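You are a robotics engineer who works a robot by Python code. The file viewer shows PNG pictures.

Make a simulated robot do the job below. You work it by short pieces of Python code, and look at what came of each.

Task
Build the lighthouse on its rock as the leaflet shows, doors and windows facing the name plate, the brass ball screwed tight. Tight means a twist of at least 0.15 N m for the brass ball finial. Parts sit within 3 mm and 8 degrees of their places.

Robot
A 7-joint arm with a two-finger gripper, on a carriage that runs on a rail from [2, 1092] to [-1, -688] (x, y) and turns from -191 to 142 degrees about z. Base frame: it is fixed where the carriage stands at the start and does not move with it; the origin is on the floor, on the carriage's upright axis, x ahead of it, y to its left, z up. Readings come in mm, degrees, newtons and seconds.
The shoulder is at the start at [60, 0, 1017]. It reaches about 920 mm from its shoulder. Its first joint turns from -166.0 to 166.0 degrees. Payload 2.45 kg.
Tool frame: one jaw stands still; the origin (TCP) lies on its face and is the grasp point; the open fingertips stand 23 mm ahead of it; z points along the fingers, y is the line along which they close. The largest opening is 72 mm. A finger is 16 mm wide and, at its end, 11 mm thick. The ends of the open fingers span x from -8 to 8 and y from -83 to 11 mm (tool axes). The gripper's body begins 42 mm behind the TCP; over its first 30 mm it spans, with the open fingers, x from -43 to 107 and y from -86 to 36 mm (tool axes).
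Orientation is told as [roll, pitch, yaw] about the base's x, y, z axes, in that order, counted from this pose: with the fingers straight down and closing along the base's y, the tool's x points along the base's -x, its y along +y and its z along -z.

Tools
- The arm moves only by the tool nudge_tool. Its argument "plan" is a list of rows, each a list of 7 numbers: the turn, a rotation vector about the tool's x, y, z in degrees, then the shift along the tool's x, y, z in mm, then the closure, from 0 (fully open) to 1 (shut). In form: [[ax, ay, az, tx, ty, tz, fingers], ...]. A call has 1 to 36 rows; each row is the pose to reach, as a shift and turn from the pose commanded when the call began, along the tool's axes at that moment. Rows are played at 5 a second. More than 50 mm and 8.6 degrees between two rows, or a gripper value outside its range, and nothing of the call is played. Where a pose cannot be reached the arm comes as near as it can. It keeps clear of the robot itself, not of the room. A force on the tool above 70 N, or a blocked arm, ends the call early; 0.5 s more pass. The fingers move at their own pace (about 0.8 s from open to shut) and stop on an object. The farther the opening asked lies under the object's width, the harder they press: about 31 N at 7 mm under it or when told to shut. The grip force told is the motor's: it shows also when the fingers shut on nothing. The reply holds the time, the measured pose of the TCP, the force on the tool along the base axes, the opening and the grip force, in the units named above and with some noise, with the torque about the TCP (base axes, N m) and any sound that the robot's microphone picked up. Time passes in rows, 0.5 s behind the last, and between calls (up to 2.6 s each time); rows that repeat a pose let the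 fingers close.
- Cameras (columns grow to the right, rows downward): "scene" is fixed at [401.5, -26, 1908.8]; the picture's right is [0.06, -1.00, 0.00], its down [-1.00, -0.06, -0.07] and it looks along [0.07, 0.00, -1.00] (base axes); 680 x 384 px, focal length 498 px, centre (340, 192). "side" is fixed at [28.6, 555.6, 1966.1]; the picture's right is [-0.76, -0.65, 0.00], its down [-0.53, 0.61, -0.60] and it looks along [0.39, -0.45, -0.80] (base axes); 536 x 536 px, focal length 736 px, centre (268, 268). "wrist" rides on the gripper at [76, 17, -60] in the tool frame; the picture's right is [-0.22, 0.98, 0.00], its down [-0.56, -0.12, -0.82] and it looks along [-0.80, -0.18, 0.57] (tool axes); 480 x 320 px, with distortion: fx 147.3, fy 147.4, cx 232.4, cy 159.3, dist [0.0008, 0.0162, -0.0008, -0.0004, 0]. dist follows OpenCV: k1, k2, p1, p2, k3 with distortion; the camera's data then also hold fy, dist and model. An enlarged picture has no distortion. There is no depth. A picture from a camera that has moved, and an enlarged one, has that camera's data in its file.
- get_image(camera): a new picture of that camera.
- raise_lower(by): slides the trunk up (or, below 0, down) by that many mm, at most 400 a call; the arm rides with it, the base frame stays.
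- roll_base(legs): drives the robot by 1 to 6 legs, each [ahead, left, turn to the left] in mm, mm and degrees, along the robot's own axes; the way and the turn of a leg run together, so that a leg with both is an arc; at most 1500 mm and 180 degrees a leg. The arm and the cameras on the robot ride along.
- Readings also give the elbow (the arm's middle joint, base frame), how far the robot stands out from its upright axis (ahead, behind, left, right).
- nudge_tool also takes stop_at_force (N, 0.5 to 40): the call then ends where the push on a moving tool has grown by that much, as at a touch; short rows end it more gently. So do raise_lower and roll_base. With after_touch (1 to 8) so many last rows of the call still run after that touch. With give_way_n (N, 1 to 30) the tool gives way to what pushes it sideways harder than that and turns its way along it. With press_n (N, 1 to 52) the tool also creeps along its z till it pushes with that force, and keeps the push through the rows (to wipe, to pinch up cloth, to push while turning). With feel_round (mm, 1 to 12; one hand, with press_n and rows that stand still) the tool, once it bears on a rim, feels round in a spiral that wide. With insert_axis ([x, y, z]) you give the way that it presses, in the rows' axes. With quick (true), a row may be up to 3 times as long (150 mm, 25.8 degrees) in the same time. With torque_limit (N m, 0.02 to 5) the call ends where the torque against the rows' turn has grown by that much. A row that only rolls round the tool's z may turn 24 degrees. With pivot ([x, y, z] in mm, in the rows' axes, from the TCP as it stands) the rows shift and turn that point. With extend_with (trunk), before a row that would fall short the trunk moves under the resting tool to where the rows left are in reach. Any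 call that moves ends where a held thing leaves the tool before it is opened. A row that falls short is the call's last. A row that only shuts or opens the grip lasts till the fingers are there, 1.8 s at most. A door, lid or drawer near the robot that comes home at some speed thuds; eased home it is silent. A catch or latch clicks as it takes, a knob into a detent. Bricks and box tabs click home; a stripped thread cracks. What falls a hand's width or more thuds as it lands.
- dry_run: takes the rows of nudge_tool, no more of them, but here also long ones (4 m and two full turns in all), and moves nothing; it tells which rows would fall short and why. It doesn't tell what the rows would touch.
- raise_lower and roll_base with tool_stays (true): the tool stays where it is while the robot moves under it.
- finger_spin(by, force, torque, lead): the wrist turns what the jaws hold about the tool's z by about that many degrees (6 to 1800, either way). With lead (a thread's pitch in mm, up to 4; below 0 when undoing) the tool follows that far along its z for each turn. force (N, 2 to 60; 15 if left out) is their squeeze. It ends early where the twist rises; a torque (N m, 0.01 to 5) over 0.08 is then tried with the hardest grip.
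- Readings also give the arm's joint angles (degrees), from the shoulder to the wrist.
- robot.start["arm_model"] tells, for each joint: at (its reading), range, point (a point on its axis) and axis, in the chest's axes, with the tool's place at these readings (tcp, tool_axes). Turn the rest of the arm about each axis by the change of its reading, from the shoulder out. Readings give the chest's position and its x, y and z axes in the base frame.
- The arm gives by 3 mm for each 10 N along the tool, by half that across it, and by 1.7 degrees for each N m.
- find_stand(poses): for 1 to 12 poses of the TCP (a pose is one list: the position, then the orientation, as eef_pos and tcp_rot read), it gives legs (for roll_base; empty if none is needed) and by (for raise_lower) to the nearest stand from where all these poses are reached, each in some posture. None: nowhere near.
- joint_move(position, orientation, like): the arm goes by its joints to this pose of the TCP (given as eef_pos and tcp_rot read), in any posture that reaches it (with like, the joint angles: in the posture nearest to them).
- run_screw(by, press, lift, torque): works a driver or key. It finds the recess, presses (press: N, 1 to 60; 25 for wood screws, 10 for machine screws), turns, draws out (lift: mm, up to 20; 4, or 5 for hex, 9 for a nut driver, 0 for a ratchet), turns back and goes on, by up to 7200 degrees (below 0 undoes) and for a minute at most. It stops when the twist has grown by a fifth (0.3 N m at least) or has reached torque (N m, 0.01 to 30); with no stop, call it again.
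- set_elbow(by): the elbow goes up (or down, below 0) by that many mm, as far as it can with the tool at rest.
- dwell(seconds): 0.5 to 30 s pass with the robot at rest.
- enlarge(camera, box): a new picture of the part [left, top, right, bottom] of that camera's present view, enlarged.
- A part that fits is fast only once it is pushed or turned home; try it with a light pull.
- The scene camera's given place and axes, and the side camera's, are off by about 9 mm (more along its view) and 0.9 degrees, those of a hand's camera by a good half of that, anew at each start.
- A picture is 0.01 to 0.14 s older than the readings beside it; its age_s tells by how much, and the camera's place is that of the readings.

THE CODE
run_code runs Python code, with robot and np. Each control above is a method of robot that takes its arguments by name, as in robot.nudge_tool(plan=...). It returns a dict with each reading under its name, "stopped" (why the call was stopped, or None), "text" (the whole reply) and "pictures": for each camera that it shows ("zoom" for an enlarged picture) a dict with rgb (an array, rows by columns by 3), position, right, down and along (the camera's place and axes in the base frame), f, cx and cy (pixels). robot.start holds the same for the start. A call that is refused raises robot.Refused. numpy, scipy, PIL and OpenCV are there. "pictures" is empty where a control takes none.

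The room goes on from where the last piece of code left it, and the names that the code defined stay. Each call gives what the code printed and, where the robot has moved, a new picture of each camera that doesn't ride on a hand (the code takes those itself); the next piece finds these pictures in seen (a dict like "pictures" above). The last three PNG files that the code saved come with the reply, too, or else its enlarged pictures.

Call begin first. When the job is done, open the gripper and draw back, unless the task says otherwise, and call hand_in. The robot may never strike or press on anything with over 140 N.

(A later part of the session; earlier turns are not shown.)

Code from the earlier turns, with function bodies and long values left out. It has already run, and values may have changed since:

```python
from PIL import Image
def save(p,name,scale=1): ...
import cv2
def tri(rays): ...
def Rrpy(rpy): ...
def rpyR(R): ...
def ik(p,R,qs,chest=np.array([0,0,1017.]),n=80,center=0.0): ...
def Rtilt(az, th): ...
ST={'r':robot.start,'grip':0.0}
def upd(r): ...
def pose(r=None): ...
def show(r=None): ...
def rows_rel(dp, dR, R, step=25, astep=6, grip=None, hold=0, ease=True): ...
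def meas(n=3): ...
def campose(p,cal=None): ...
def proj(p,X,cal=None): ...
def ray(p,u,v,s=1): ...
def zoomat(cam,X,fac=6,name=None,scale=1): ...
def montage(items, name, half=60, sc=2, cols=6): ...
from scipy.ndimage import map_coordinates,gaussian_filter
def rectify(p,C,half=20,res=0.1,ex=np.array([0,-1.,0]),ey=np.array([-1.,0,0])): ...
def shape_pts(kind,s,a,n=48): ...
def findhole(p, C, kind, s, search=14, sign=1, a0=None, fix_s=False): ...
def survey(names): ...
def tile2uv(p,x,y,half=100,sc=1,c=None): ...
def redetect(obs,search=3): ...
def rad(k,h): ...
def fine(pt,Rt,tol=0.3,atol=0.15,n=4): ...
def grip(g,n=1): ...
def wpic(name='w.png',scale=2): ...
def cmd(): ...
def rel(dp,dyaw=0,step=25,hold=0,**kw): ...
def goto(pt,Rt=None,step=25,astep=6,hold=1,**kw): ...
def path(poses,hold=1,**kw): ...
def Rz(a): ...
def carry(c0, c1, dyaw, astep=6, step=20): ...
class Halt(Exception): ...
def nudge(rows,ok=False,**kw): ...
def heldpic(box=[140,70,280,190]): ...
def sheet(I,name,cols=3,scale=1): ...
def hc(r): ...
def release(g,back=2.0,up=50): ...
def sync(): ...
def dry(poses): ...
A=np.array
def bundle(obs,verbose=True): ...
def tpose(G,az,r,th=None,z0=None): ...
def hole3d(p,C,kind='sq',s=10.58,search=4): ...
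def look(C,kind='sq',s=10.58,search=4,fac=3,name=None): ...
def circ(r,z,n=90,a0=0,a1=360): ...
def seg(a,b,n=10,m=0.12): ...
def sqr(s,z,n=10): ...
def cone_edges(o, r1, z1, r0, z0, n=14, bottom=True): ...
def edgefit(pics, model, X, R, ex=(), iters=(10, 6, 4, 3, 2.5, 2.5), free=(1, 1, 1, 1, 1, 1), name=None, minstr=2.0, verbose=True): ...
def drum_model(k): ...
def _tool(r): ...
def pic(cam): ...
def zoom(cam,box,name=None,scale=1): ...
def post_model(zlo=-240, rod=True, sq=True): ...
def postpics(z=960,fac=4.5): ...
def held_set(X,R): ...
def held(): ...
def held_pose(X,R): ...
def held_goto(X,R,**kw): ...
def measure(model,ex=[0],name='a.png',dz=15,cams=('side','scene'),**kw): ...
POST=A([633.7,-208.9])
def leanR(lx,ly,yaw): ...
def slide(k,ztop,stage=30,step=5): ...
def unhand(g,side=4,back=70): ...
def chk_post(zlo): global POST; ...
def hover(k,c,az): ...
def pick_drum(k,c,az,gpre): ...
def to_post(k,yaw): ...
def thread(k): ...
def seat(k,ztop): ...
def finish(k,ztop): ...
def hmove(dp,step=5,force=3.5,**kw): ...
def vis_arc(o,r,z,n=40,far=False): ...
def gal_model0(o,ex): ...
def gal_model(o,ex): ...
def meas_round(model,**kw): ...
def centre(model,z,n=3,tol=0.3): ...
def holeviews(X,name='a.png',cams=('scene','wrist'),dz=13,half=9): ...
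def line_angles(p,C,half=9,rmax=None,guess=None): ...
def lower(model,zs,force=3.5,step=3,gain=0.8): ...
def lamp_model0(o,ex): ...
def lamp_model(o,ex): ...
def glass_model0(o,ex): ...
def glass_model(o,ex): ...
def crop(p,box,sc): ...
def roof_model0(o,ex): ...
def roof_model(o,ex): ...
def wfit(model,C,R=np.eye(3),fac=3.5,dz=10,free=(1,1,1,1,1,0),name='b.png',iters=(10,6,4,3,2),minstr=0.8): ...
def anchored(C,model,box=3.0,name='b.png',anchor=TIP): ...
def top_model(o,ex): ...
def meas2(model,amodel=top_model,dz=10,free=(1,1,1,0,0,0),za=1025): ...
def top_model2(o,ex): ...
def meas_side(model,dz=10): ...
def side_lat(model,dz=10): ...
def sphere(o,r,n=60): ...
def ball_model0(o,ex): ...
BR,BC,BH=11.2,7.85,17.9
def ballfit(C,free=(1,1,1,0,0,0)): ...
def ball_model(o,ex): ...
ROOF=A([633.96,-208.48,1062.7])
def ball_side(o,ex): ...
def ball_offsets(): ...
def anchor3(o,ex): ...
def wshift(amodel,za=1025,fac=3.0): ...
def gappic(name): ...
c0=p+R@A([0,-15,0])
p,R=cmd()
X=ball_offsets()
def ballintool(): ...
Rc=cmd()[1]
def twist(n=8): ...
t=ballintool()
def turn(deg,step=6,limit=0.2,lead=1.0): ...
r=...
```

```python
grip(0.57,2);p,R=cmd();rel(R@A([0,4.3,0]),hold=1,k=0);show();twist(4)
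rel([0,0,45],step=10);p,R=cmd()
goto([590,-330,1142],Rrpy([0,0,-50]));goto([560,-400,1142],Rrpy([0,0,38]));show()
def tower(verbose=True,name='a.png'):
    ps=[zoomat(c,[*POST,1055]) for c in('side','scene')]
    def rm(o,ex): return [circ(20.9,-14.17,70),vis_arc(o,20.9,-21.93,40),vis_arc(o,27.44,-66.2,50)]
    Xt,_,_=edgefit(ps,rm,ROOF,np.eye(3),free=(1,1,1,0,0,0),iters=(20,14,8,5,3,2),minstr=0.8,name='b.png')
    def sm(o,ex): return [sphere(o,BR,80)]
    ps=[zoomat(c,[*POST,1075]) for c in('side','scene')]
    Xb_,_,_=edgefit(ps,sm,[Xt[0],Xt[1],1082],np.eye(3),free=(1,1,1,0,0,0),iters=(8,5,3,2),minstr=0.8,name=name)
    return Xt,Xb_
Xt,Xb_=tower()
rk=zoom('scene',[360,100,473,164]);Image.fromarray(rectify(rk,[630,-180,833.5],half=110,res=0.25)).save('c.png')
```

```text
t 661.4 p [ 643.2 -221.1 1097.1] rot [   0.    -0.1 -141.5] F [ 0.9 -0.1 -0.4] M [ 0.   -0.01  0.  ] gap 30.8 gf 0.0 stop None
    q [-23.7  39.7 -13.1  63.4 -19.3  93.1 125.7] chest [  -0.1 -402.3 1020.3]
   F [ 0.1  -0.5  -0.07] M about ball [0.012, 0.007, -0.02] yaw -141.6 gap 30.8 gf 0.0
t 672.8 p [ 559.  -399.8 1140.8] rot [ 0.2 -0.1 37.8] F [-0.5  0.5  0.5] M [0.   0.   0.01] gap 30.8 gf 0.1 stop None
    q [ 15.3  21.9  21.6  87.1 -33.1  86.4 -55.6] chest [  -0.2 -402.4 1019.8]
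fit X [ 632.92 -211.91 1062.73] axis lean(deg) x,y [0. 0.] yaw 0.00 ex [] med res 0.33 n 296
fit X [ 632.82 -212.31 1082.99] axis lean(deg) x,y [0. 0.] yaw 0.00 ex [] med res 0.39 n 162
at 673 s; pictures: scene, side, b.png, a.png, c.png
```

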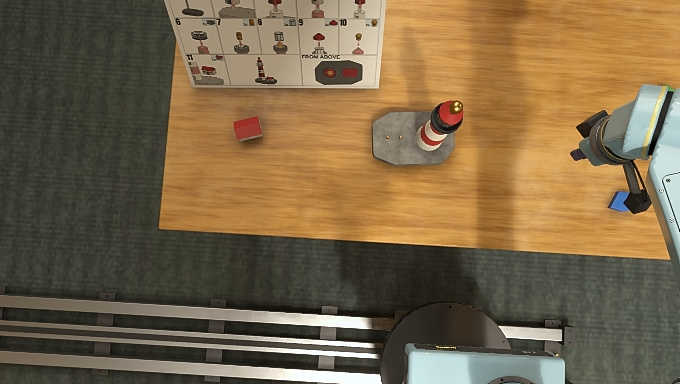

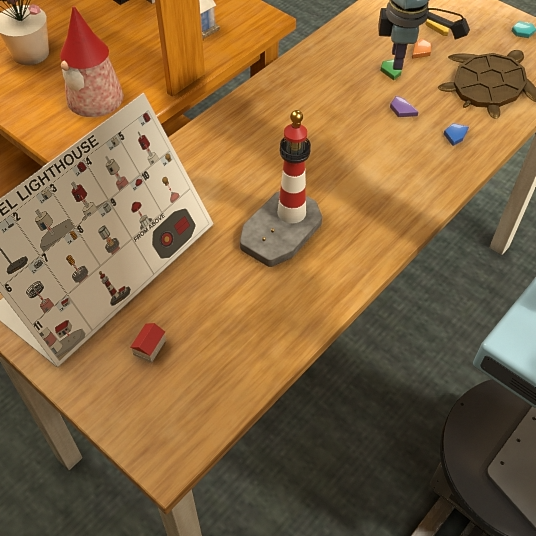

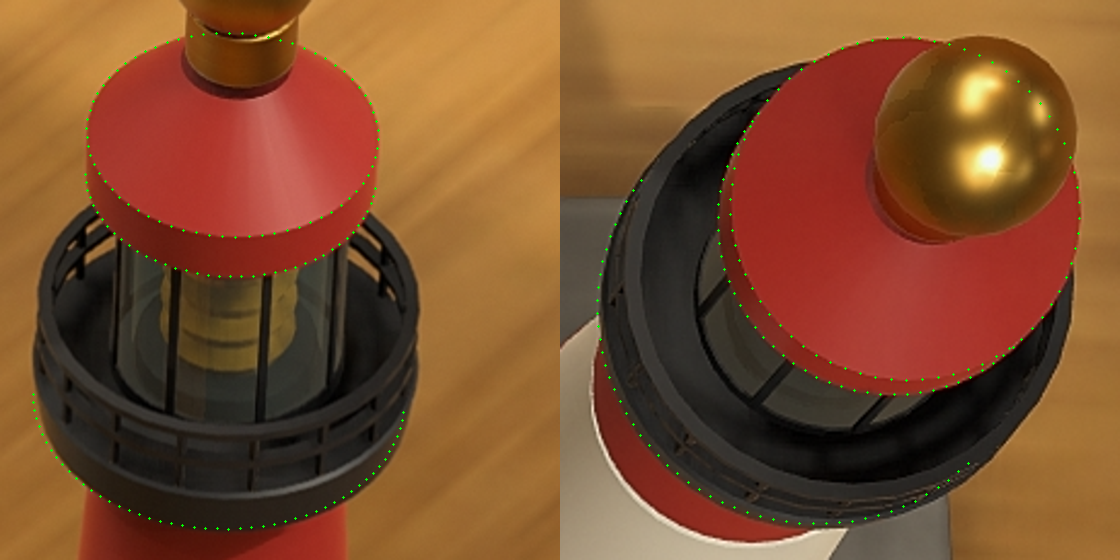

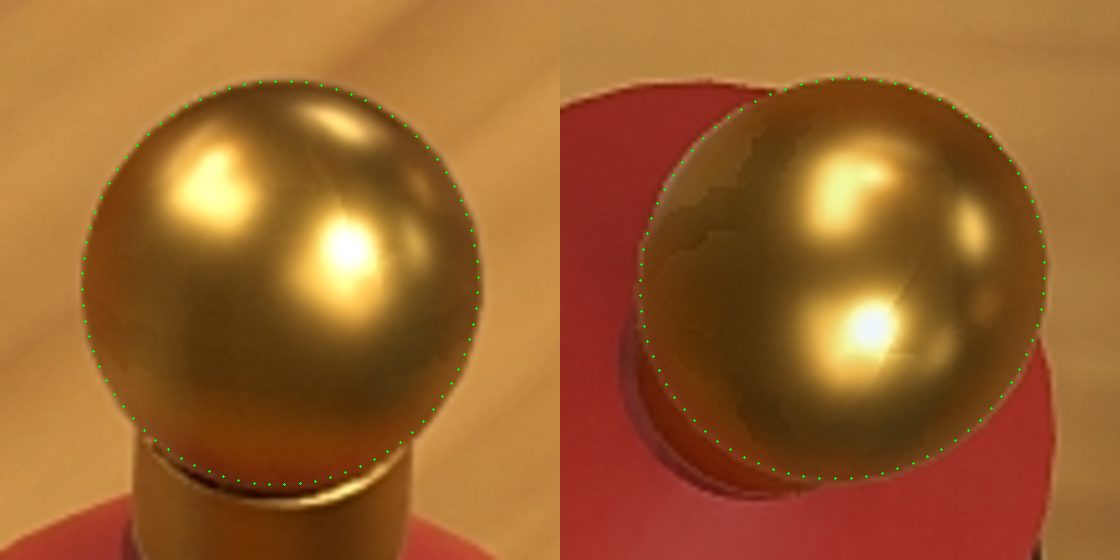

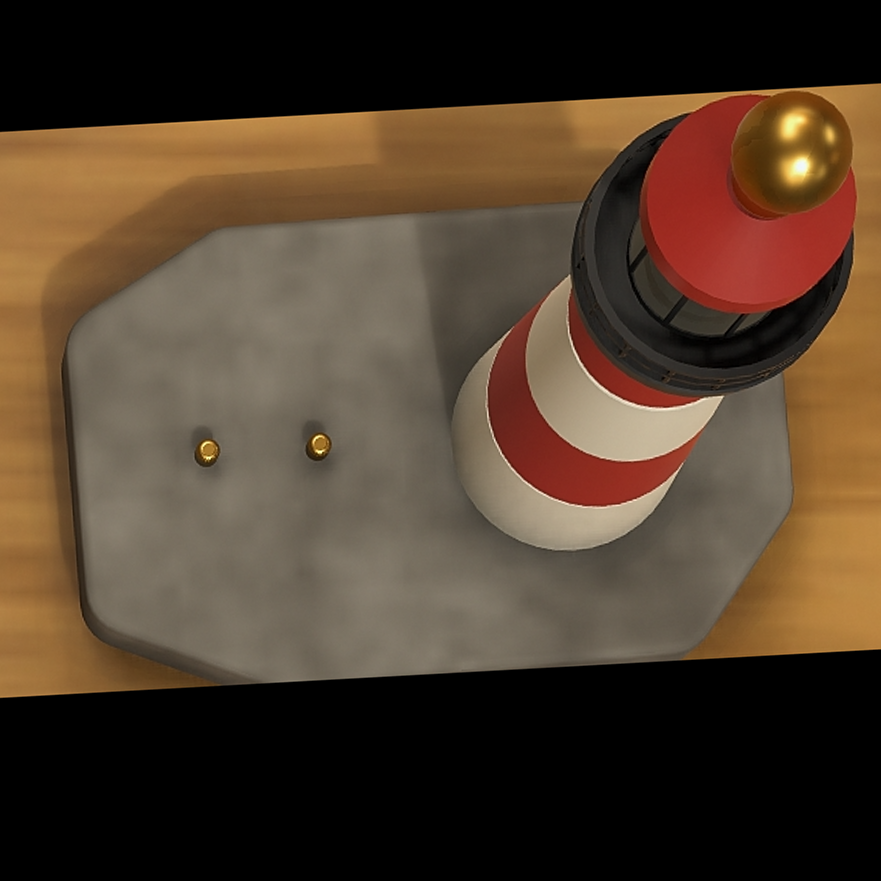

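```python
POST=Xb_[:2].copy();ROOF=Xt.copy();TIP=A([*POST,1071.5]);BZ=Xb_[2]
Rg=Rrpy([0,0,38.3]);pg=A([*POST,BZ+12.5])+Rg[:,1]*15
goto(pg+[0,0,45],Rg);goto(pg,Rg,step=6,stop_at_force=4);show()
def finger_ball_x(name='c.png'):
    # sideways offset of the ball from the fixed finger's middle, from the side camera (fixed finger toward it)
    s=zoomat('side',[*POST,BZ],6);Xs,_,_=edgefit([s],ball_side,[*POST,BZ],np.eye(3),free=(1,1,0,0,0,0),iters=(10,6,4,3,2),minstr=0.8,verbose=False)
    p,R=cmd()
    def fm(o,ex): return [seg([8.1+ex[0],4,8],[8.1+ex[0],4,20],14),seg([-8.1-ex[0],4,8],[-8.1-ex[0],4,20],14)]
    def fm2(o,ex): return [seg([0,0,0],[0,0,1],2)]
    Rl=np.c_[R[:,0],R[:,1],R[:,2]]
    im=s['rgb'].astype(float);uv=proj(s,np.array([p+R@A([x,9,z]) for z in(9,12,15,18) for x in np.arange(-12,12.01,0.1)])).reshape(4,-1,2)
    purple=(im[...,2]+4)/(im[...,0]+4);pr=map_coordinates(purple,[uv[...,1],uv[...,0]],order=1).mean(0);xs=np.arange(-12,12.01,0.1)
    th=(pr[100:140].mean()+0.5*(pr[:12].mean()+pr[-12:].mean()))/2;ii=np.where(pr>th)[0];fx=(xs[ii[0]]+xs[ii[-1]])/2
    bx=(Xs-p)@R[:,0];save(s,name,1.5);print('finger x %.2f (width %.1f) ball x %.2f -> offset %.2f'%(fx,xs[ii[-1]]-xs[ii[0]],bx,bx-fx),'ball',Xs);return bx-fx
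def ballintool():
    pic('wrist');gw=zoomat('wrist',A([*POST,BZ-5]),5);pt,Rt=gw['tool']
    X_,_,_=edgefit([gw],lambda o,ex:[sphere(o,BR,90)],[*POST,BZ],np.eye(3),iters=(24,14,8,4,3,2),free=(1,1,1,0,0,0),name='b.png',minstr=0.8,verbose=False)
    t=Rt.T@(X_-pt);o=Rt.T@(campose(gw)[0]-pt);t0=o+(t-o)*(1.2-o[0])/(t[0]-o[0]);print('   ball in tool',t,'at x=1.2:',t0);return t0
dx=finger_ball_x();t=ballintool()
```

```text
t 677.8 p [ 622.5 -200.6 1094.8] rot [-0.1  0.2 38.3] F [ 0.8 -0.1  1.2] M [-0.01  0.01  0.01] gap 30.8 gf 0.0 stop None
    q [ -8.3  38.4  21.3  67.5 -40.7  91.4 -36.8] chest [  -0.2 -402.2 1019.8]
finger x 1.00 (width 17.2) ball x -0.21 -> offset -1.21 ball [ 632.66 -212.19 1082.99]
   ball in tool [  0.8  -16.26  10.58] at x=1.2: [  1.2  -16.07  10.19]
at 678 s; pictures: scene, side, c.png, b.png
```

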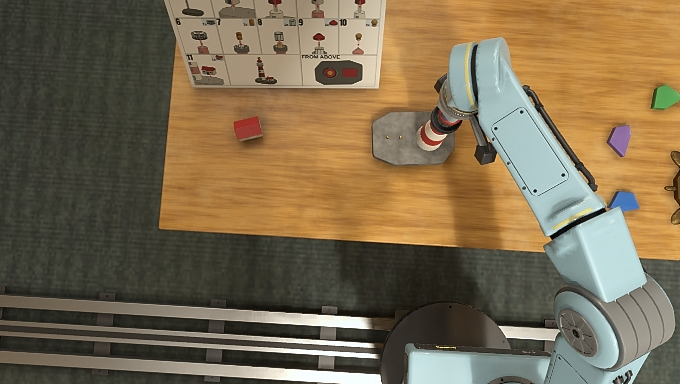

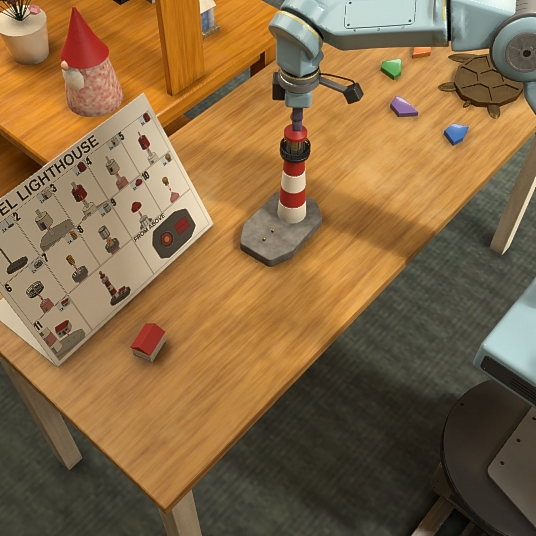

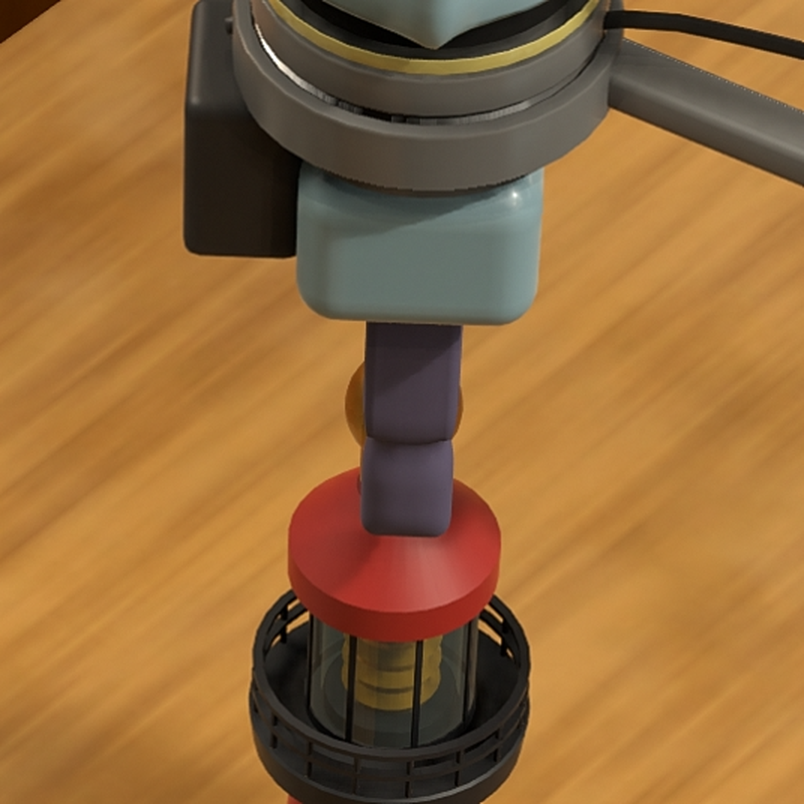

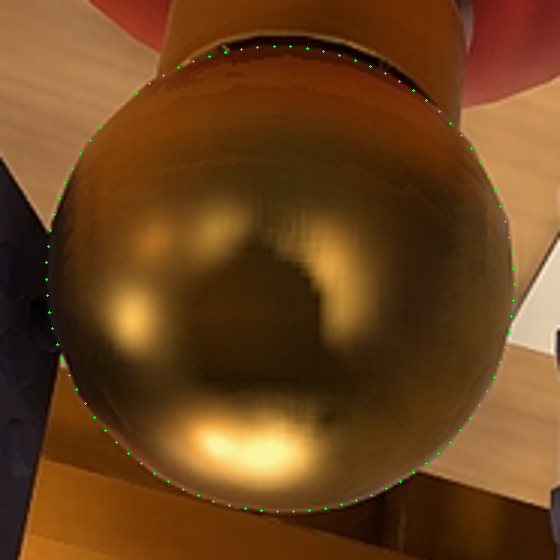

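```python
Rc=cmd()[1];rel(Rc@A([-1.2,-16.2+11.7,0]),step=1.2,hold=2,k=0);show()
dx=finger_ball_x();t=ballintool()
grip(1.0);twist(6);dx=finger_ball_x();t=ballintool()
```

```text
t 679.5 p [ 627.  -203.3 1096.1] rot [-0.1  0.2 38.2] F [-0.8  1.3 -0.9] M [-0.04  0.03  0.  ] gap 30.8 gf 0.0 stop None
    q [ -8.2  38.9  21.1  66.4 -41.   92.2 -37.6] chest [  -0.3 -402.3 1019.8]
finger x 0.50 (width 17.0) ball x 1.00 -> offset 0.50 ball [ 632.68 -212.24 1082.99]
   ball in tool [  2.67 -11.4   10.8 ] at x=1.2: [  1.2  -12.    12.28]
   F [ 2.12 -1.73  0.18] M about ball [0.022, 0.015, -0.005] yaw 38.2 gap 20.8 gf 30.9
finger x 0.45 (width 16.9) ball x 1.02 -> offset 0.57 ball [ 632.6  -212.17 1082.99]
   ball in tool [ 3.91 -9.81  9.57] at x=1.2: [  1.2  -10.89  12.28]
at 683 s; pictures: scene, side, c.png, b.png
```

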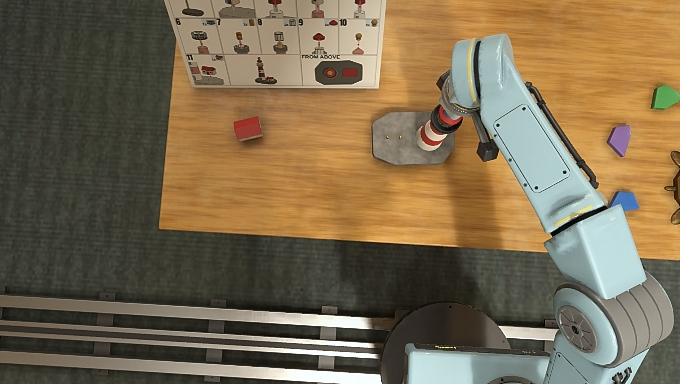

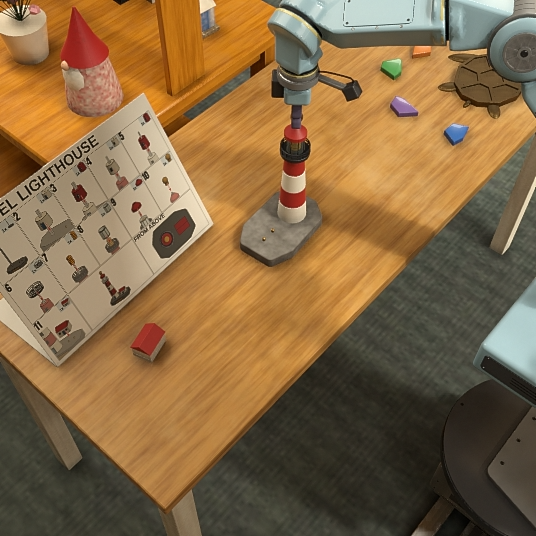

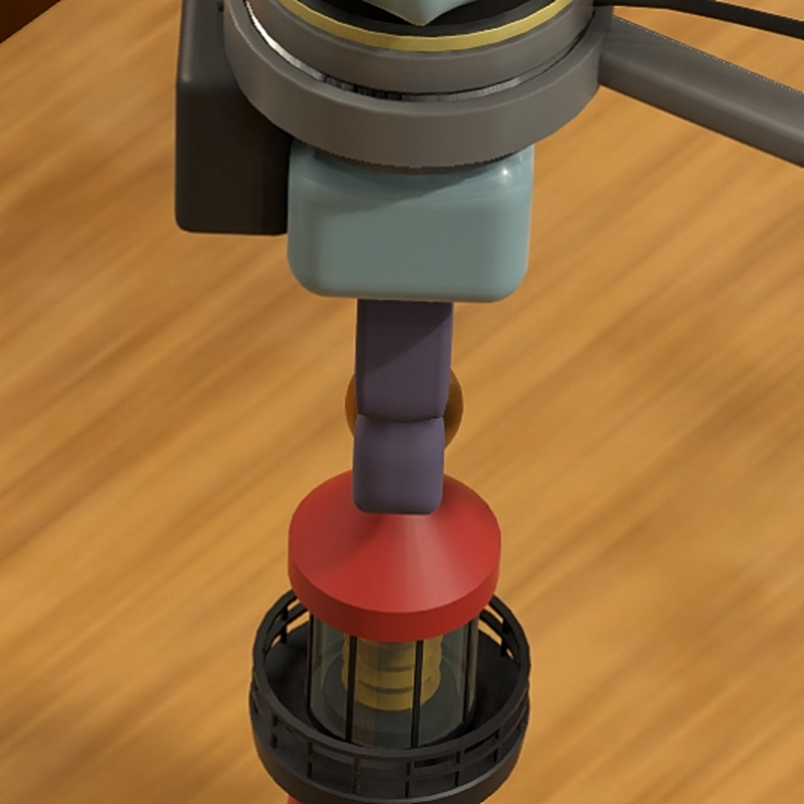

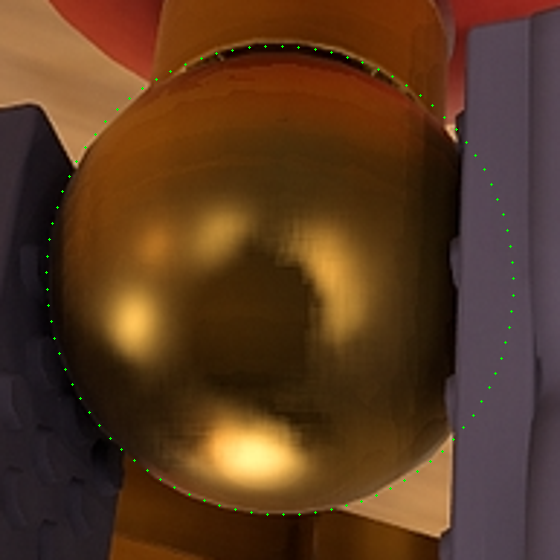

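```python
rel([0.35,-0.3,0],hold=2,k=0);twist(4)
r=upd(robot.finger_spin(by=360,force=10,torque=0.2,lead=1.0));sync();print(r['text'])
ST['grip']=1-r['finger_gap']/72.
gappic('d.png')
def pegs(name='c.png'):
    rk=zoom('scene',[360,105,473,169]);sd=zoom('side',[225,190,314,279])
    out=[]
    def pm(o,ex): return [(P+d,T) for d in (A([0,-14.,0]),A([0,14.,0])) for P,T in [vis_arc(o,2.9,-1.3,16,far=True),vis_arc(o,2.9,-6,16)]]
    X,R,_=edgefit([rk,sd],pm,PEG[0],Rz(PEG[1]),free=(1,1,0,0,0,1),iters=(7,5,3,2,2),minstr=1.0,name=name)
    return X,np.degrees(np.arctan2(R[1,0],R[0,0]))
PEG=(A([627.7,-135.6,833.7]),3.6)
PEG=pegs()
```

```text
F [ 0.57 -0.35  0.38] M about ball [-0.013, 0.004, -0.01] yaw 38.2 gap 20.8 gf 31.1
time: 711.0
eef_pos: [620.8, -209.8, 1093.2]
tcp_rot: [0.6, -0.3, -177.3]
ft_force: [-2.5, 0.2, 0.4]
mean force: [-3.56, -0.33, 0.16]
moment: [-0.03, 0.09, -0.03]
finger_gap: 0.0
grasp_force: 24.8
joint angles: [-51.7, 57.4, -80.0, 69.2, 17.7, 114.3, 124.1]
elbow: [304.1, -153.8, 1235.3]
trunk travel left (down, up): [-504.0, 86.0]
robot x, y, heading: [-2.4, -404.5, 0.2]
stands out: [730.0, 228.0, 1705.0, 496.0]
chest position: [-1.6, -401.7, 1021.2]
chest axes: [[1.0, 0.0022, 0.0003], [-0.0022, 1.0, 0.0], [-0.0003, 0.0, 1.0]]
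fingers rolled: 281.0
strokes: 3
stopped: the grip shut on nothing
fit X [ 628.29 -134.68  833.7 ] axis lean(deg) x,y [0. 0.] yaw 2.41 ex [] med res 0.69 n 57
at 711 s; pictures: scene, side, d.png, c.png
```

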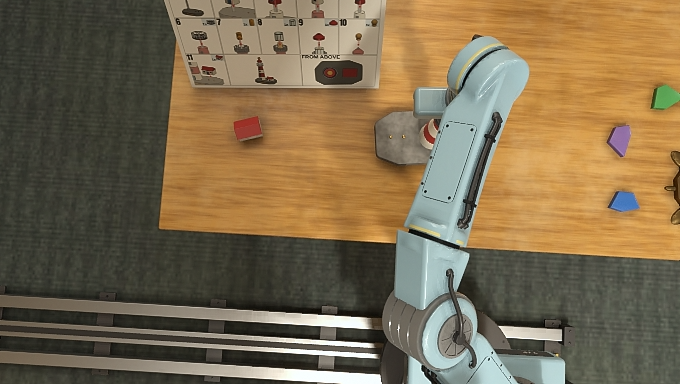

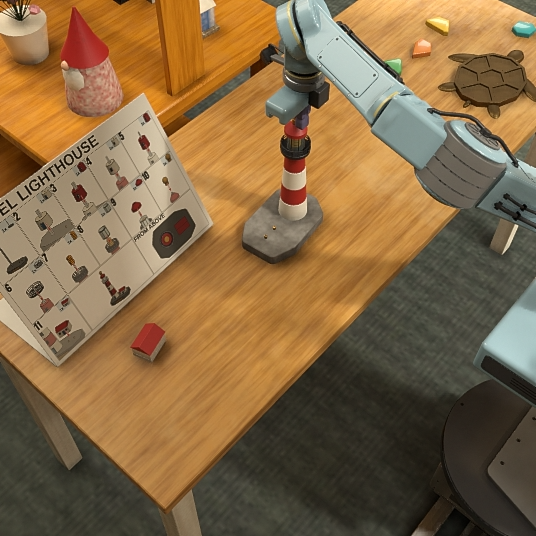

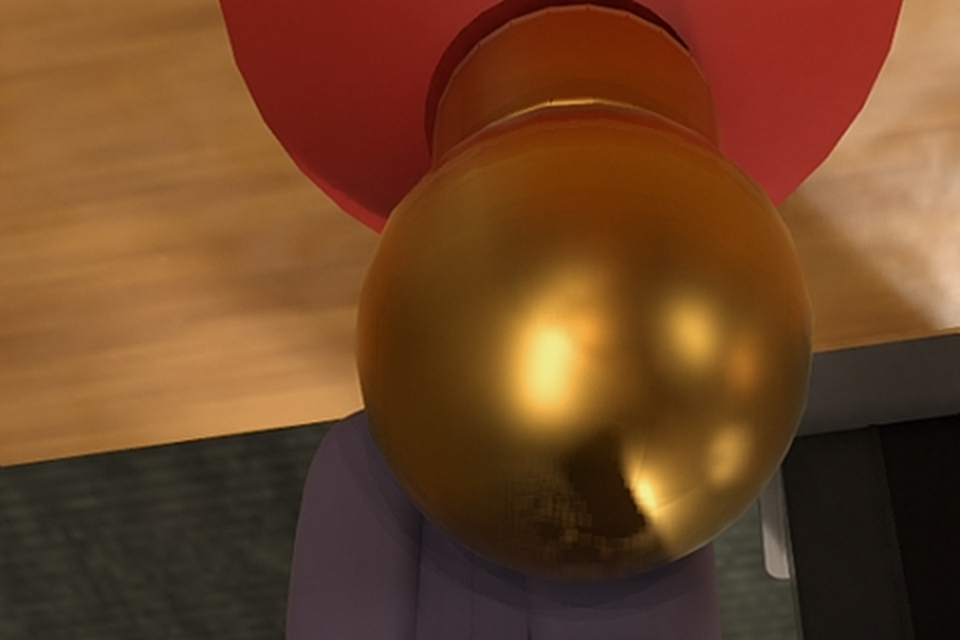

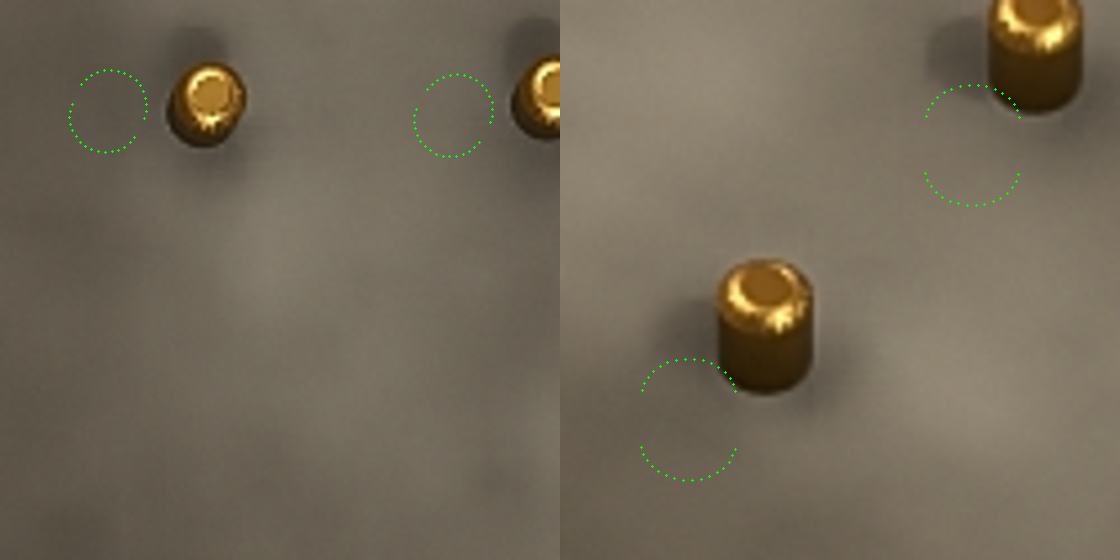

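```python
ST['grip']=1.0
zoomat('side',[634,-215,960],2.5,'b.png',1.6)
for i in range(4):
    rel([-3,0,0],step=0.8,hold=2,k=0);show()
twist(4)
rel([-10,0,0],step=2);rel([0,0,45],step=8,stop_at_force=5);show()
zoomat('side',[634,-215,960],2.5,'c.png',1.6);
```

```text
t 712.7 p [ 617.5 -211.2 1093.3] rot [   0.6   -0.3 -177.3] F [-0.4 -0.1 -1. ] M [-0.03  0.   -0.04] gap 0.0 gf 24.4 stop None
    q [-52.3  57.1 -80.3  70.1  17.9 113.8 124. ] chest [  -1.4 -401.6 1021.2]
t 714.4 p [ 616.3 -210.8 1092.4] rot [   0.6   -0.3 -177.3] F [0.7 1.  0.1] M [ 0.01  0.02 -0.02] gap 0.0 gf 24.6 stop None
    q [-52.8  56.9 -80.5  70.9  17.8 113.5 123.9] chest [  -1.3 -401.6 1021.2]
t 716.1 p [ 613.6 -211.1 1093.6] rot [   0.6   -0.3 -177.3] F [ 0.1 -0.1 -0.3] M [ 0.03 -0.03  0.01] gap 0.0 gf 24.4 stop None
    q [-53.2  56.8 -80.6  71.5  17.9 113.3 123.9] chest [  -1.3 -401.6 1021.2]
t 717.8 p [ 609.7 -210.8 1093.4] rot [   0.6   -0.3 -177.3] F [-1.  -0.2  0. ] M [0.01 0.03 0.02] gap 0.0 gf 24.7 stop None
    q [-53.7  56.6 -80.9  72.3  17.9 112.9 123.8] chest [  -1.3 -401.6 1021.2]
   F [-0.02  0.23 -0.03] M about ball [-0.01, -0.003, 0.022] yaw -177.3 gap 0.0 gf 24.9
t 723.8 p [ 599.1 -211.5 1138.7] rot [   0.6   -0.3 -177.3] F [-0.4  0.3 -0.8] M [ 0.   -0.01  0.  ] gap 0.0 gf 24.6 stop None
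    q [-53.7  52.4 -80.6  68.9  11.4 117.9 123.6] chest [  -1.4 -401.7 1021.2]
at 724 s; pictures: scene, side, b.png, c.png
```

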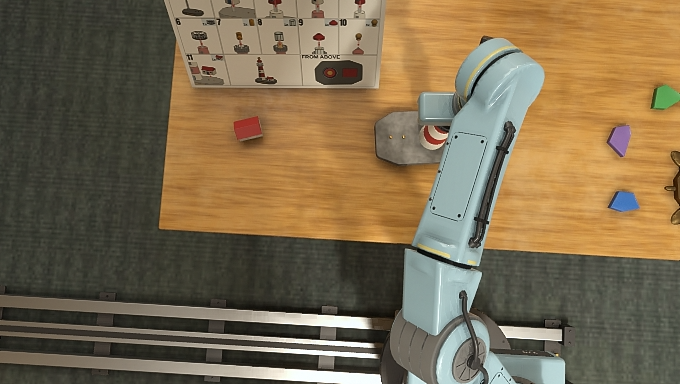

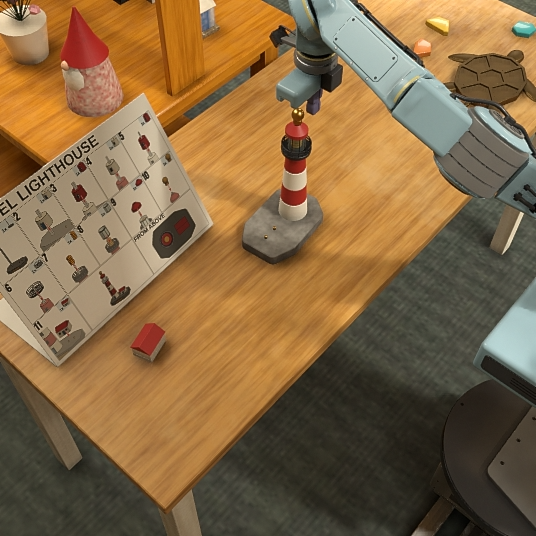

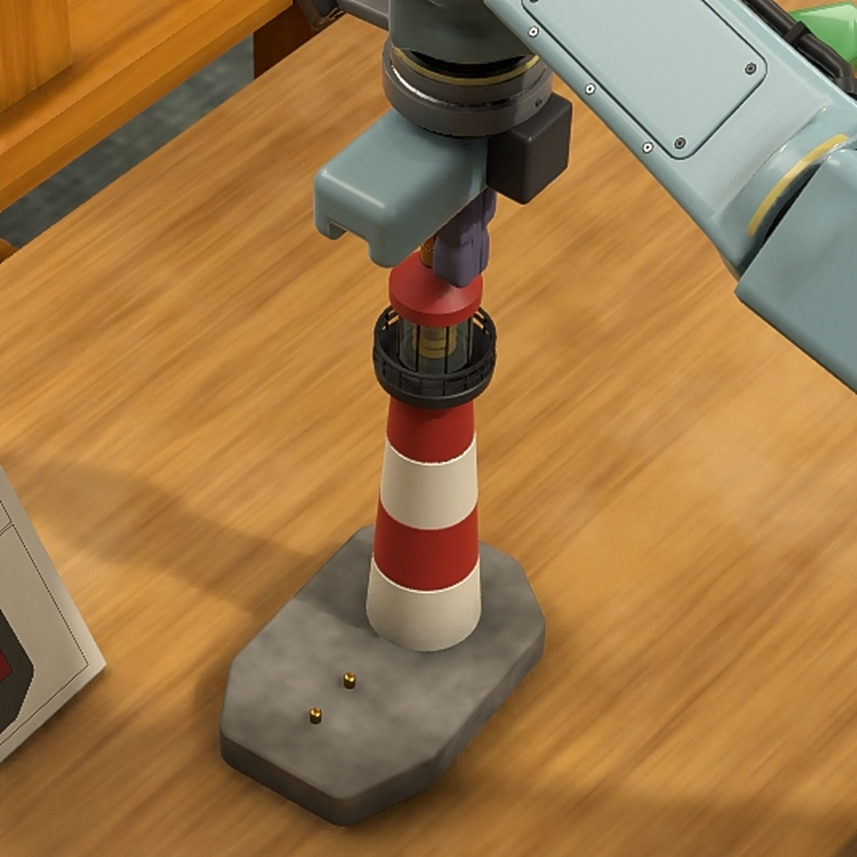

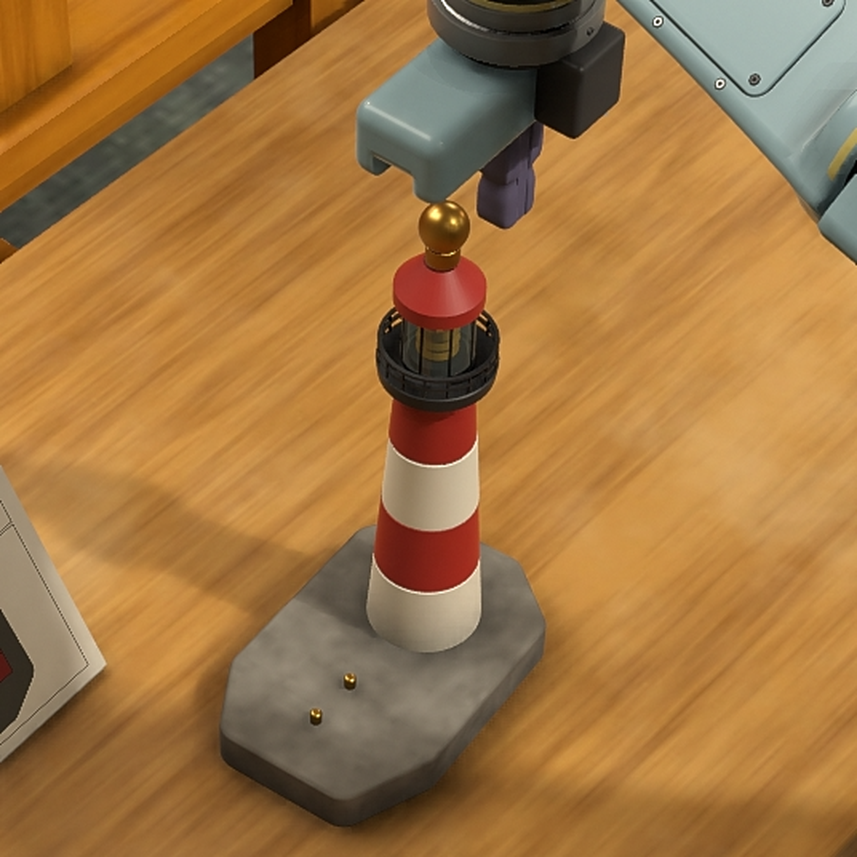

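```python
sync()
goto([560,-300,1142],Rrpy([0,0,-110]));show();grip(0.57)
goto([550,-400,1142],Rrpy([0,0,-30]));goto([560,-400,1142],Rrpy([0,0,38]));show()
def locate():
    global POST,ROOF,TIP,BZ
    # coarse: the ball's gold blob in both fixed cameras
    rays=[]
    for c in('side','scene'):
        p=zoomat(c,[*POST,1080]);im=p['rgb'].astype(float);uv=proj(p,A([*POST,1081.]))
        r_,g_,b_=im[...,0],im[...,1],im[...,2];m=((r_>2.2*g_)&(r_>80)&(b_>0.7*g_)).astype(np.uint8)
        n,lab,st,cen=cv2.connectedComponentsWithStats(m);i=1+np.argmin([np.linalg.norm(cen[j]-uv)+(1e4 if st[j,4]<1500 else 0) for j in range(1,n)])
        rays.append((p,cen[i]))
    return rays
ps=[zoomat(c,[*POST,1065]) for c in('side','scene')]
montage([(p,proj(p,A([*POST,1081.])),p['cam'],[proj(p,A([*POST,1081.]))]) for p in ps],'a.png',half=100,sc=3)
```

```text
t 727.2 p [ 560.7 -298.7 1141.7] rot [   0.    -0.2 -109.9] F [ 0.  -0.2 -0.4] M [-0.02 -0.03  0.01] gap 0.0 gf 24.3 stop None
    q [-49.8  33.8 -62.5  84.7   1.2  95.4  67.2] chest [  -1.2 -401.7 1021.2]
t 735.0 p [ 559.8 -399.3 1142.4] rot [ 0.  -0.2 38. ] F [-0.7  0.5  0. ] M [ 0.01  0.   -0.04] gap 30.9 gf 0.1 stop None
    q [-16.8  22.1 -23.7  87.2 -15.8  86.1 -70.9] chest [  -1.1 -401.9 1022. ]
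at 735 s; pictures: scene, side, a.png
```

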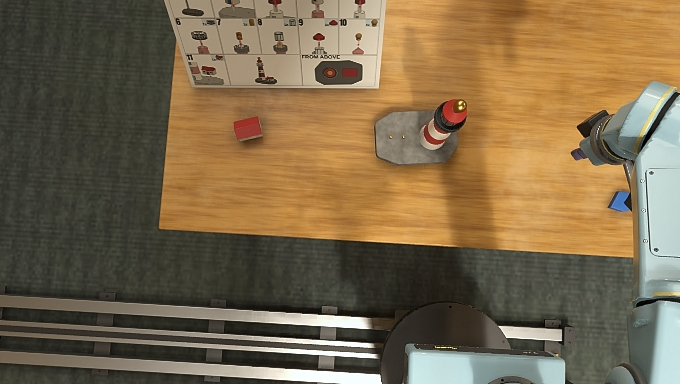

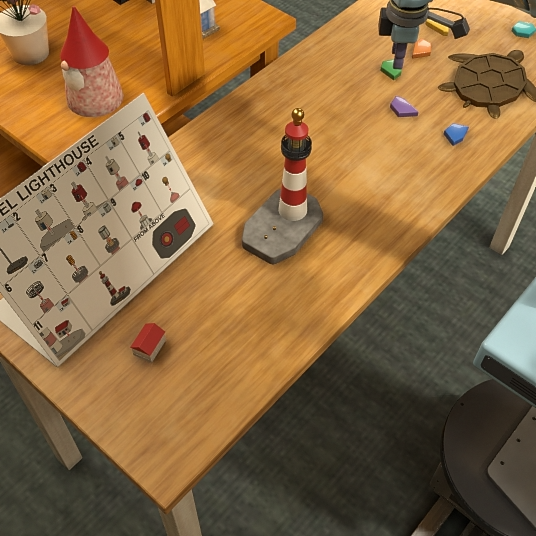

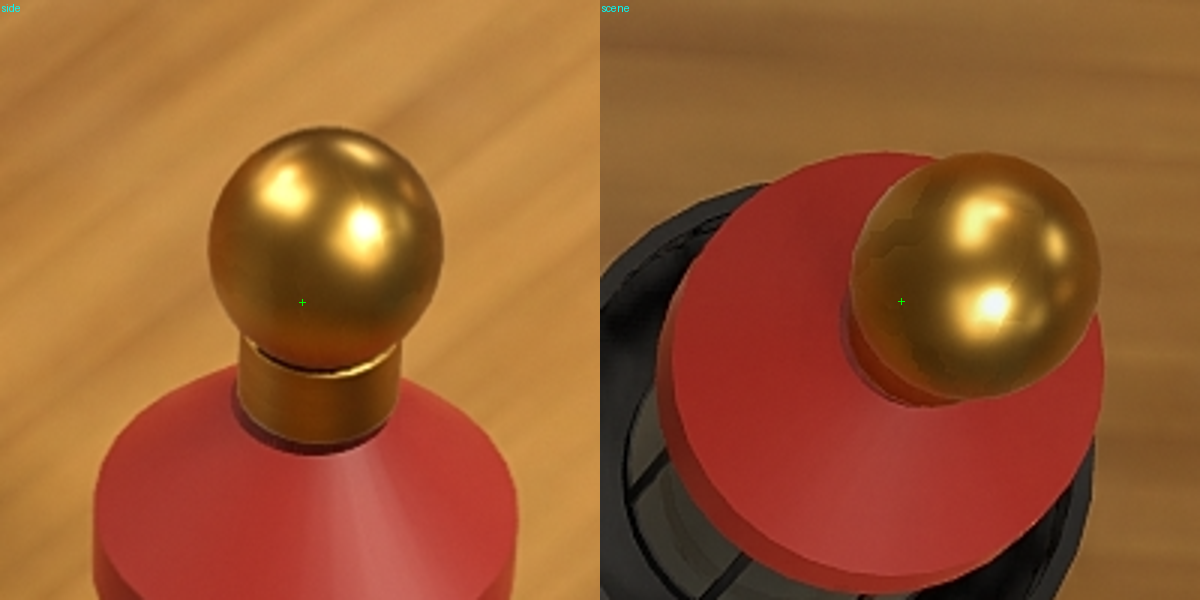

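```python
c=A([*POST,1081.]);uvs=[tile2uv(dict(p,lm=None),x,y,100,3,proj(p,c)) for p,(x,y) in zip(ps,[(326,248),(375,276)])]
Xc,e=tri([ray(p,*uv) for p,uv in zip(ps,uvs)]);print(Xc,e)
POST=Xc[:2].copy();ROOF=A([Xc[0]+0.2,Xc[1]+0.3,1062.7])
Xt,Xb_=tower();POST=Xb_[:2].copy();ROOF=Xt.copy();BZ=Xb_[2];print('gap',BZ-BH-Xt[2])
def regrip():
    for i in range(3):
        dx=finger_ball_x();t=ballintool();ey=t[1]+11.9
        if abs(dx)<0.45 and abs(ey)<0.6:break
        Rc=cmd()[1];rel(Rc@A([np.clip(dx*0.85,-3,3),np.clip(ey*(0.85 if ey<0 else 1),-5,2),0]),step=1.2,hold=2,k=0,stop_at_force=4,ok=True)
    grip(1.0);relieve()
def force(n=3):
    F=[];M=[]
    for i in range(n):
        r=upd(robot.dwell(seconds=0.5));F.append(r['ft_force']);M.append(r['moment'])
    F=np.mean(F,0);M=np.mean(M,0);p,R=pose();return F,M-np.cross(R@A([0,-10.45,12.])/1000,F)
def relieve():
    for i in range(3):
        F,M=force()
        if np.linalg.norm(F[:2])<1.6 and abs(F[2])<3:break
        d=F*A([0.16,0.16,0.2]);rel(d,hold=2,k=0)
    print('   after relief F',F,'Mz %.3f'%M[2],'tries',i);return F,M
Rg=Rrpy([0,0,38.3]);pg=A([*POST,BZ+12.5])+Rg[:,1]*15+Rg[:,0]*-0.7
goto(pg+[0,0,45],Rg);goto(pg,Rg,step=6,stop_at_force=4);show()
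regrip();show()
```

```text
[ 635.35 -218.82 1081.99] [0.03, 0.03]
fit X [ 635.61 -218.31 1062.74] axis lean(deg) x,y [0. 0.] yaw 0.00 ex [] med res 0.31 n 294
fit X [ 635.24 -218.51 1082.47] axis lean(deg) x,y [0. 0.] yaw 0.00 ex [] med res 0.37 n 160
gap 1.8283566428144695
t 740.5 p [ 628.4 -207.1 1093.5] rot [ 0.  -0.1 38.3] F [ 0.  -0.5 -0.2] M [0.02 0.01 0.02] gap 30.9 gf 0.0 stop None
    q [-29.2  38.5 -19.6  67.3 -14.4  90.7 -54.5] chest [  -1.1 -401.9 1021.8]
finger x 0.55 (width 17.1) ball x 1.09 -> offset 0.54 ball [ 635.04 -218.4  1082.47]
   ball in tool [  2.18 -14.91   9.97] at x=1.2: [  1.2  -15.35  10.93]
finger x 0.40 (width 17.0) ball x 0.63 -> offset 0.23 ball [ 635.04 -218.4  1082.47]
   ball in tool [  2.04 -12.33   9.61] at x=1.2: [  1.2  -12.68  10.43]
finger x 0.80 (width 17.0) ball x 0.42 -> offset -0.38 ball [ 635.06 -218.41 1082.47]
   ball in tool [  1.47 -11.46   9.55] at x=1.2: [  1.2  -11.57   9.81]
   after relief F [ 1.13 -0.9   0.13] Mz 0.003 tries 2
t 749.5 p [ 629.6 -210.7 1093.4] rot [ 0.  -0.1 38.3] F [ 0.2 -0.8  0.3] M [0. 0. 0.] gap 21.0 gf 30.7 stop None
    q [-28.7  38.6 -19.6  67.2 -14.4  90.7 -54.9] chest [  -1.1 -402.  1021.8]
at 750 s; pictures: scene, side, a.png, c.png, b.png
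```

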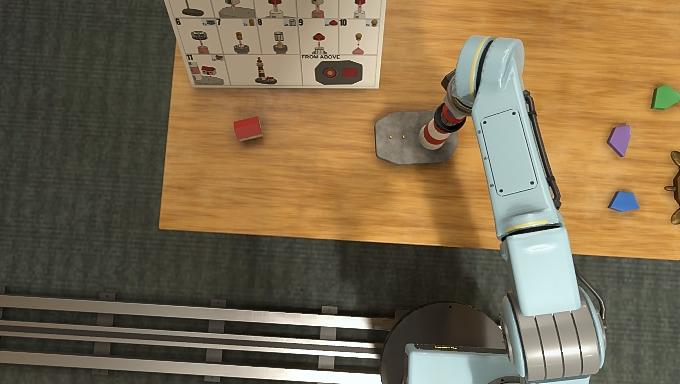

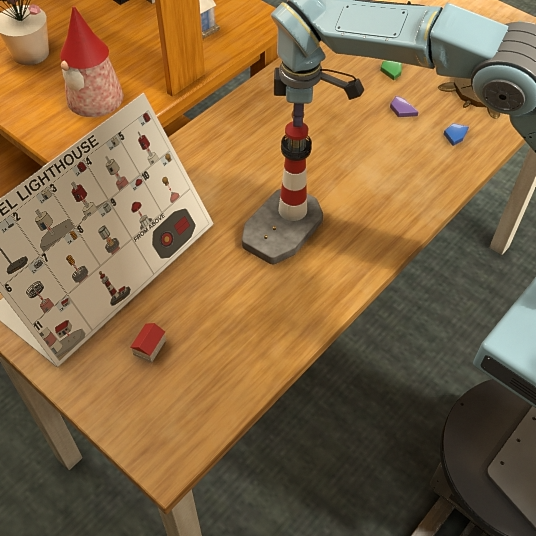

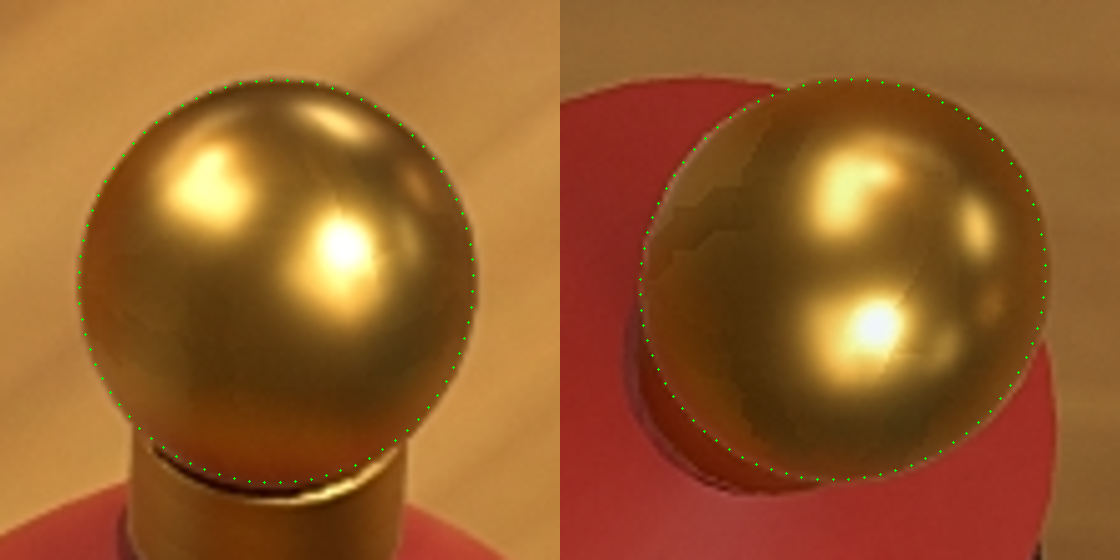

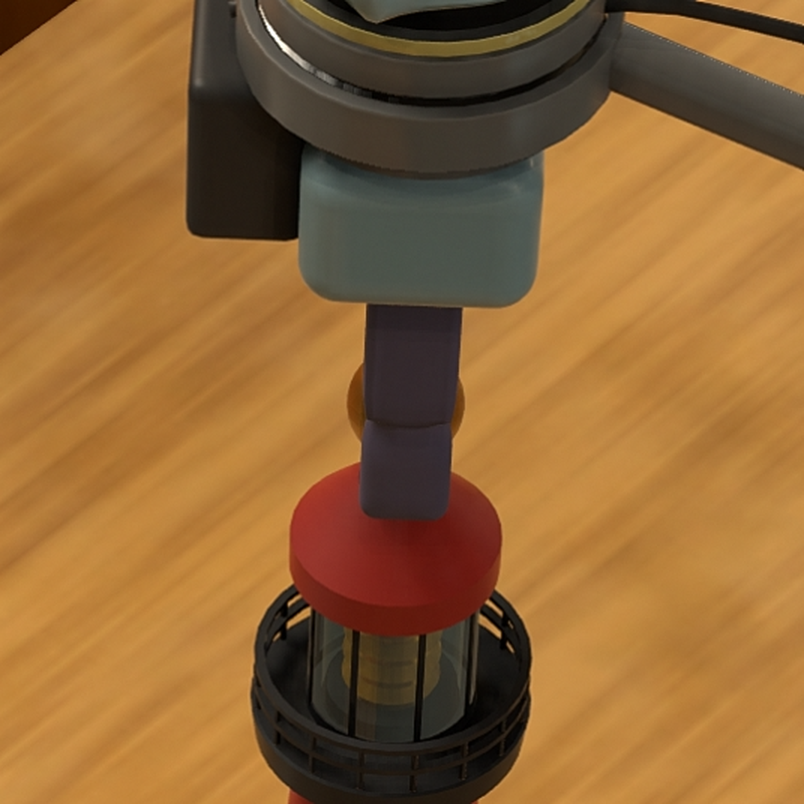

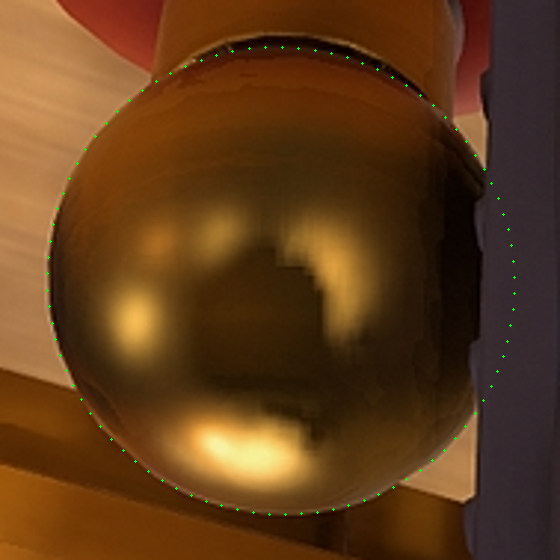

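```python
def rot_ball(deg,astep=5,lead=1.0,**kw):
    p0,R0_=cmd();c0=p0+R0_@A([0,-10.5,12.]);n=int(np.ceil(abs(deg)/astep))
    P=[(c0+[0,0,-lead*deg*s/360]+Rz(-deg*s)@(p0-c0),Rz(-deg*s)@R0_) for s in np.arange(1,n+1)/n]
    return path(P,k=0,ok=True,**kw)
def stroke(total=180,d=20):
    done=0
    while done<total:
        r=rot_ball(d,torque_limit=0.16);done+=d
        F,M=force(3);print('%d: F'%done,F,'Mz %.3f'%M[2],'yaw',ST['r']['tcp_rot'][2],'gap',ST['r']['finger_gap'])
        if r['stopped'] or abs(M[2])>0.07 or ST['r']['finger_gap']<19.5: return False
        if np.linalg.norm(F[:2])>1.8 or abs(F[2])>3: relieve()
    return True
ok=stroke();show();gappic('d.png');
```

```text
20: F [-1.8   0.47 -0.17] Mz -0.004 yaw 18.3 gap 21.0
   after relief F [ 0.2   0.33 -0.1 ] Mz -0.033 tries 1
40: F [ 2.9  -0.07  0.33] Mz -0.037 yaw -1.8 gap 21.0
   after relief F [ 0.23 -0.13  0.13] Mz -0.009 tries 1
60: F [-1.9  -0.9  -0.53] Mz -0.032 yaw -21.6 gap 21.0
   after relief F [ 0.1   0.03 -0.23] Mz 0.006 tries 1
80: F [ 2.3 -0.6  0.2] Mz -0.025 yaw -41.8 gap 21.0
   after relief F [ 0.27 -0.17  0.27] Mz -0.023 tries 1
100: F [ 0.93  1.3  -0.47] Mz 0.007 yaw -61.9 gap 21.0
120: F [0.2 2.4 0.3] Mz -0.002 yaw -81.5 gap 21.0
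   after relief F [ 0.1  0.  -0.4] Mz -0.020 tries 1
140: F [-0.5   0.87  0.03] Mz -0.019 yaw -101.7 gap 21.0
160: F [-0.4 -0.7 -0.1] Mz -0.028 yaw -121.8 gap 21.0
180: F [ 1.97 -1.23  0.73] Mz 0.032 yaw -141.9 gap 21.0
   after relief F [ 0.2  -0.23  0.  ] Mz -0.013 tries 1
t 795.6 p [ 642.1 -226.7 1092.9] rot [  -0.1    0.  -141.8] F [-0.4  0.1 -0.1] M [ 0.01  0.03 -0.01] gap 21.0 gf 30.7 stop None
    q [-45.5  54.1 -70.   64.5  14.1 109.7  94. ] chest [  -0.7 -402.4 1021.9]
at 796 s; pictures: scene, side, d.png
```

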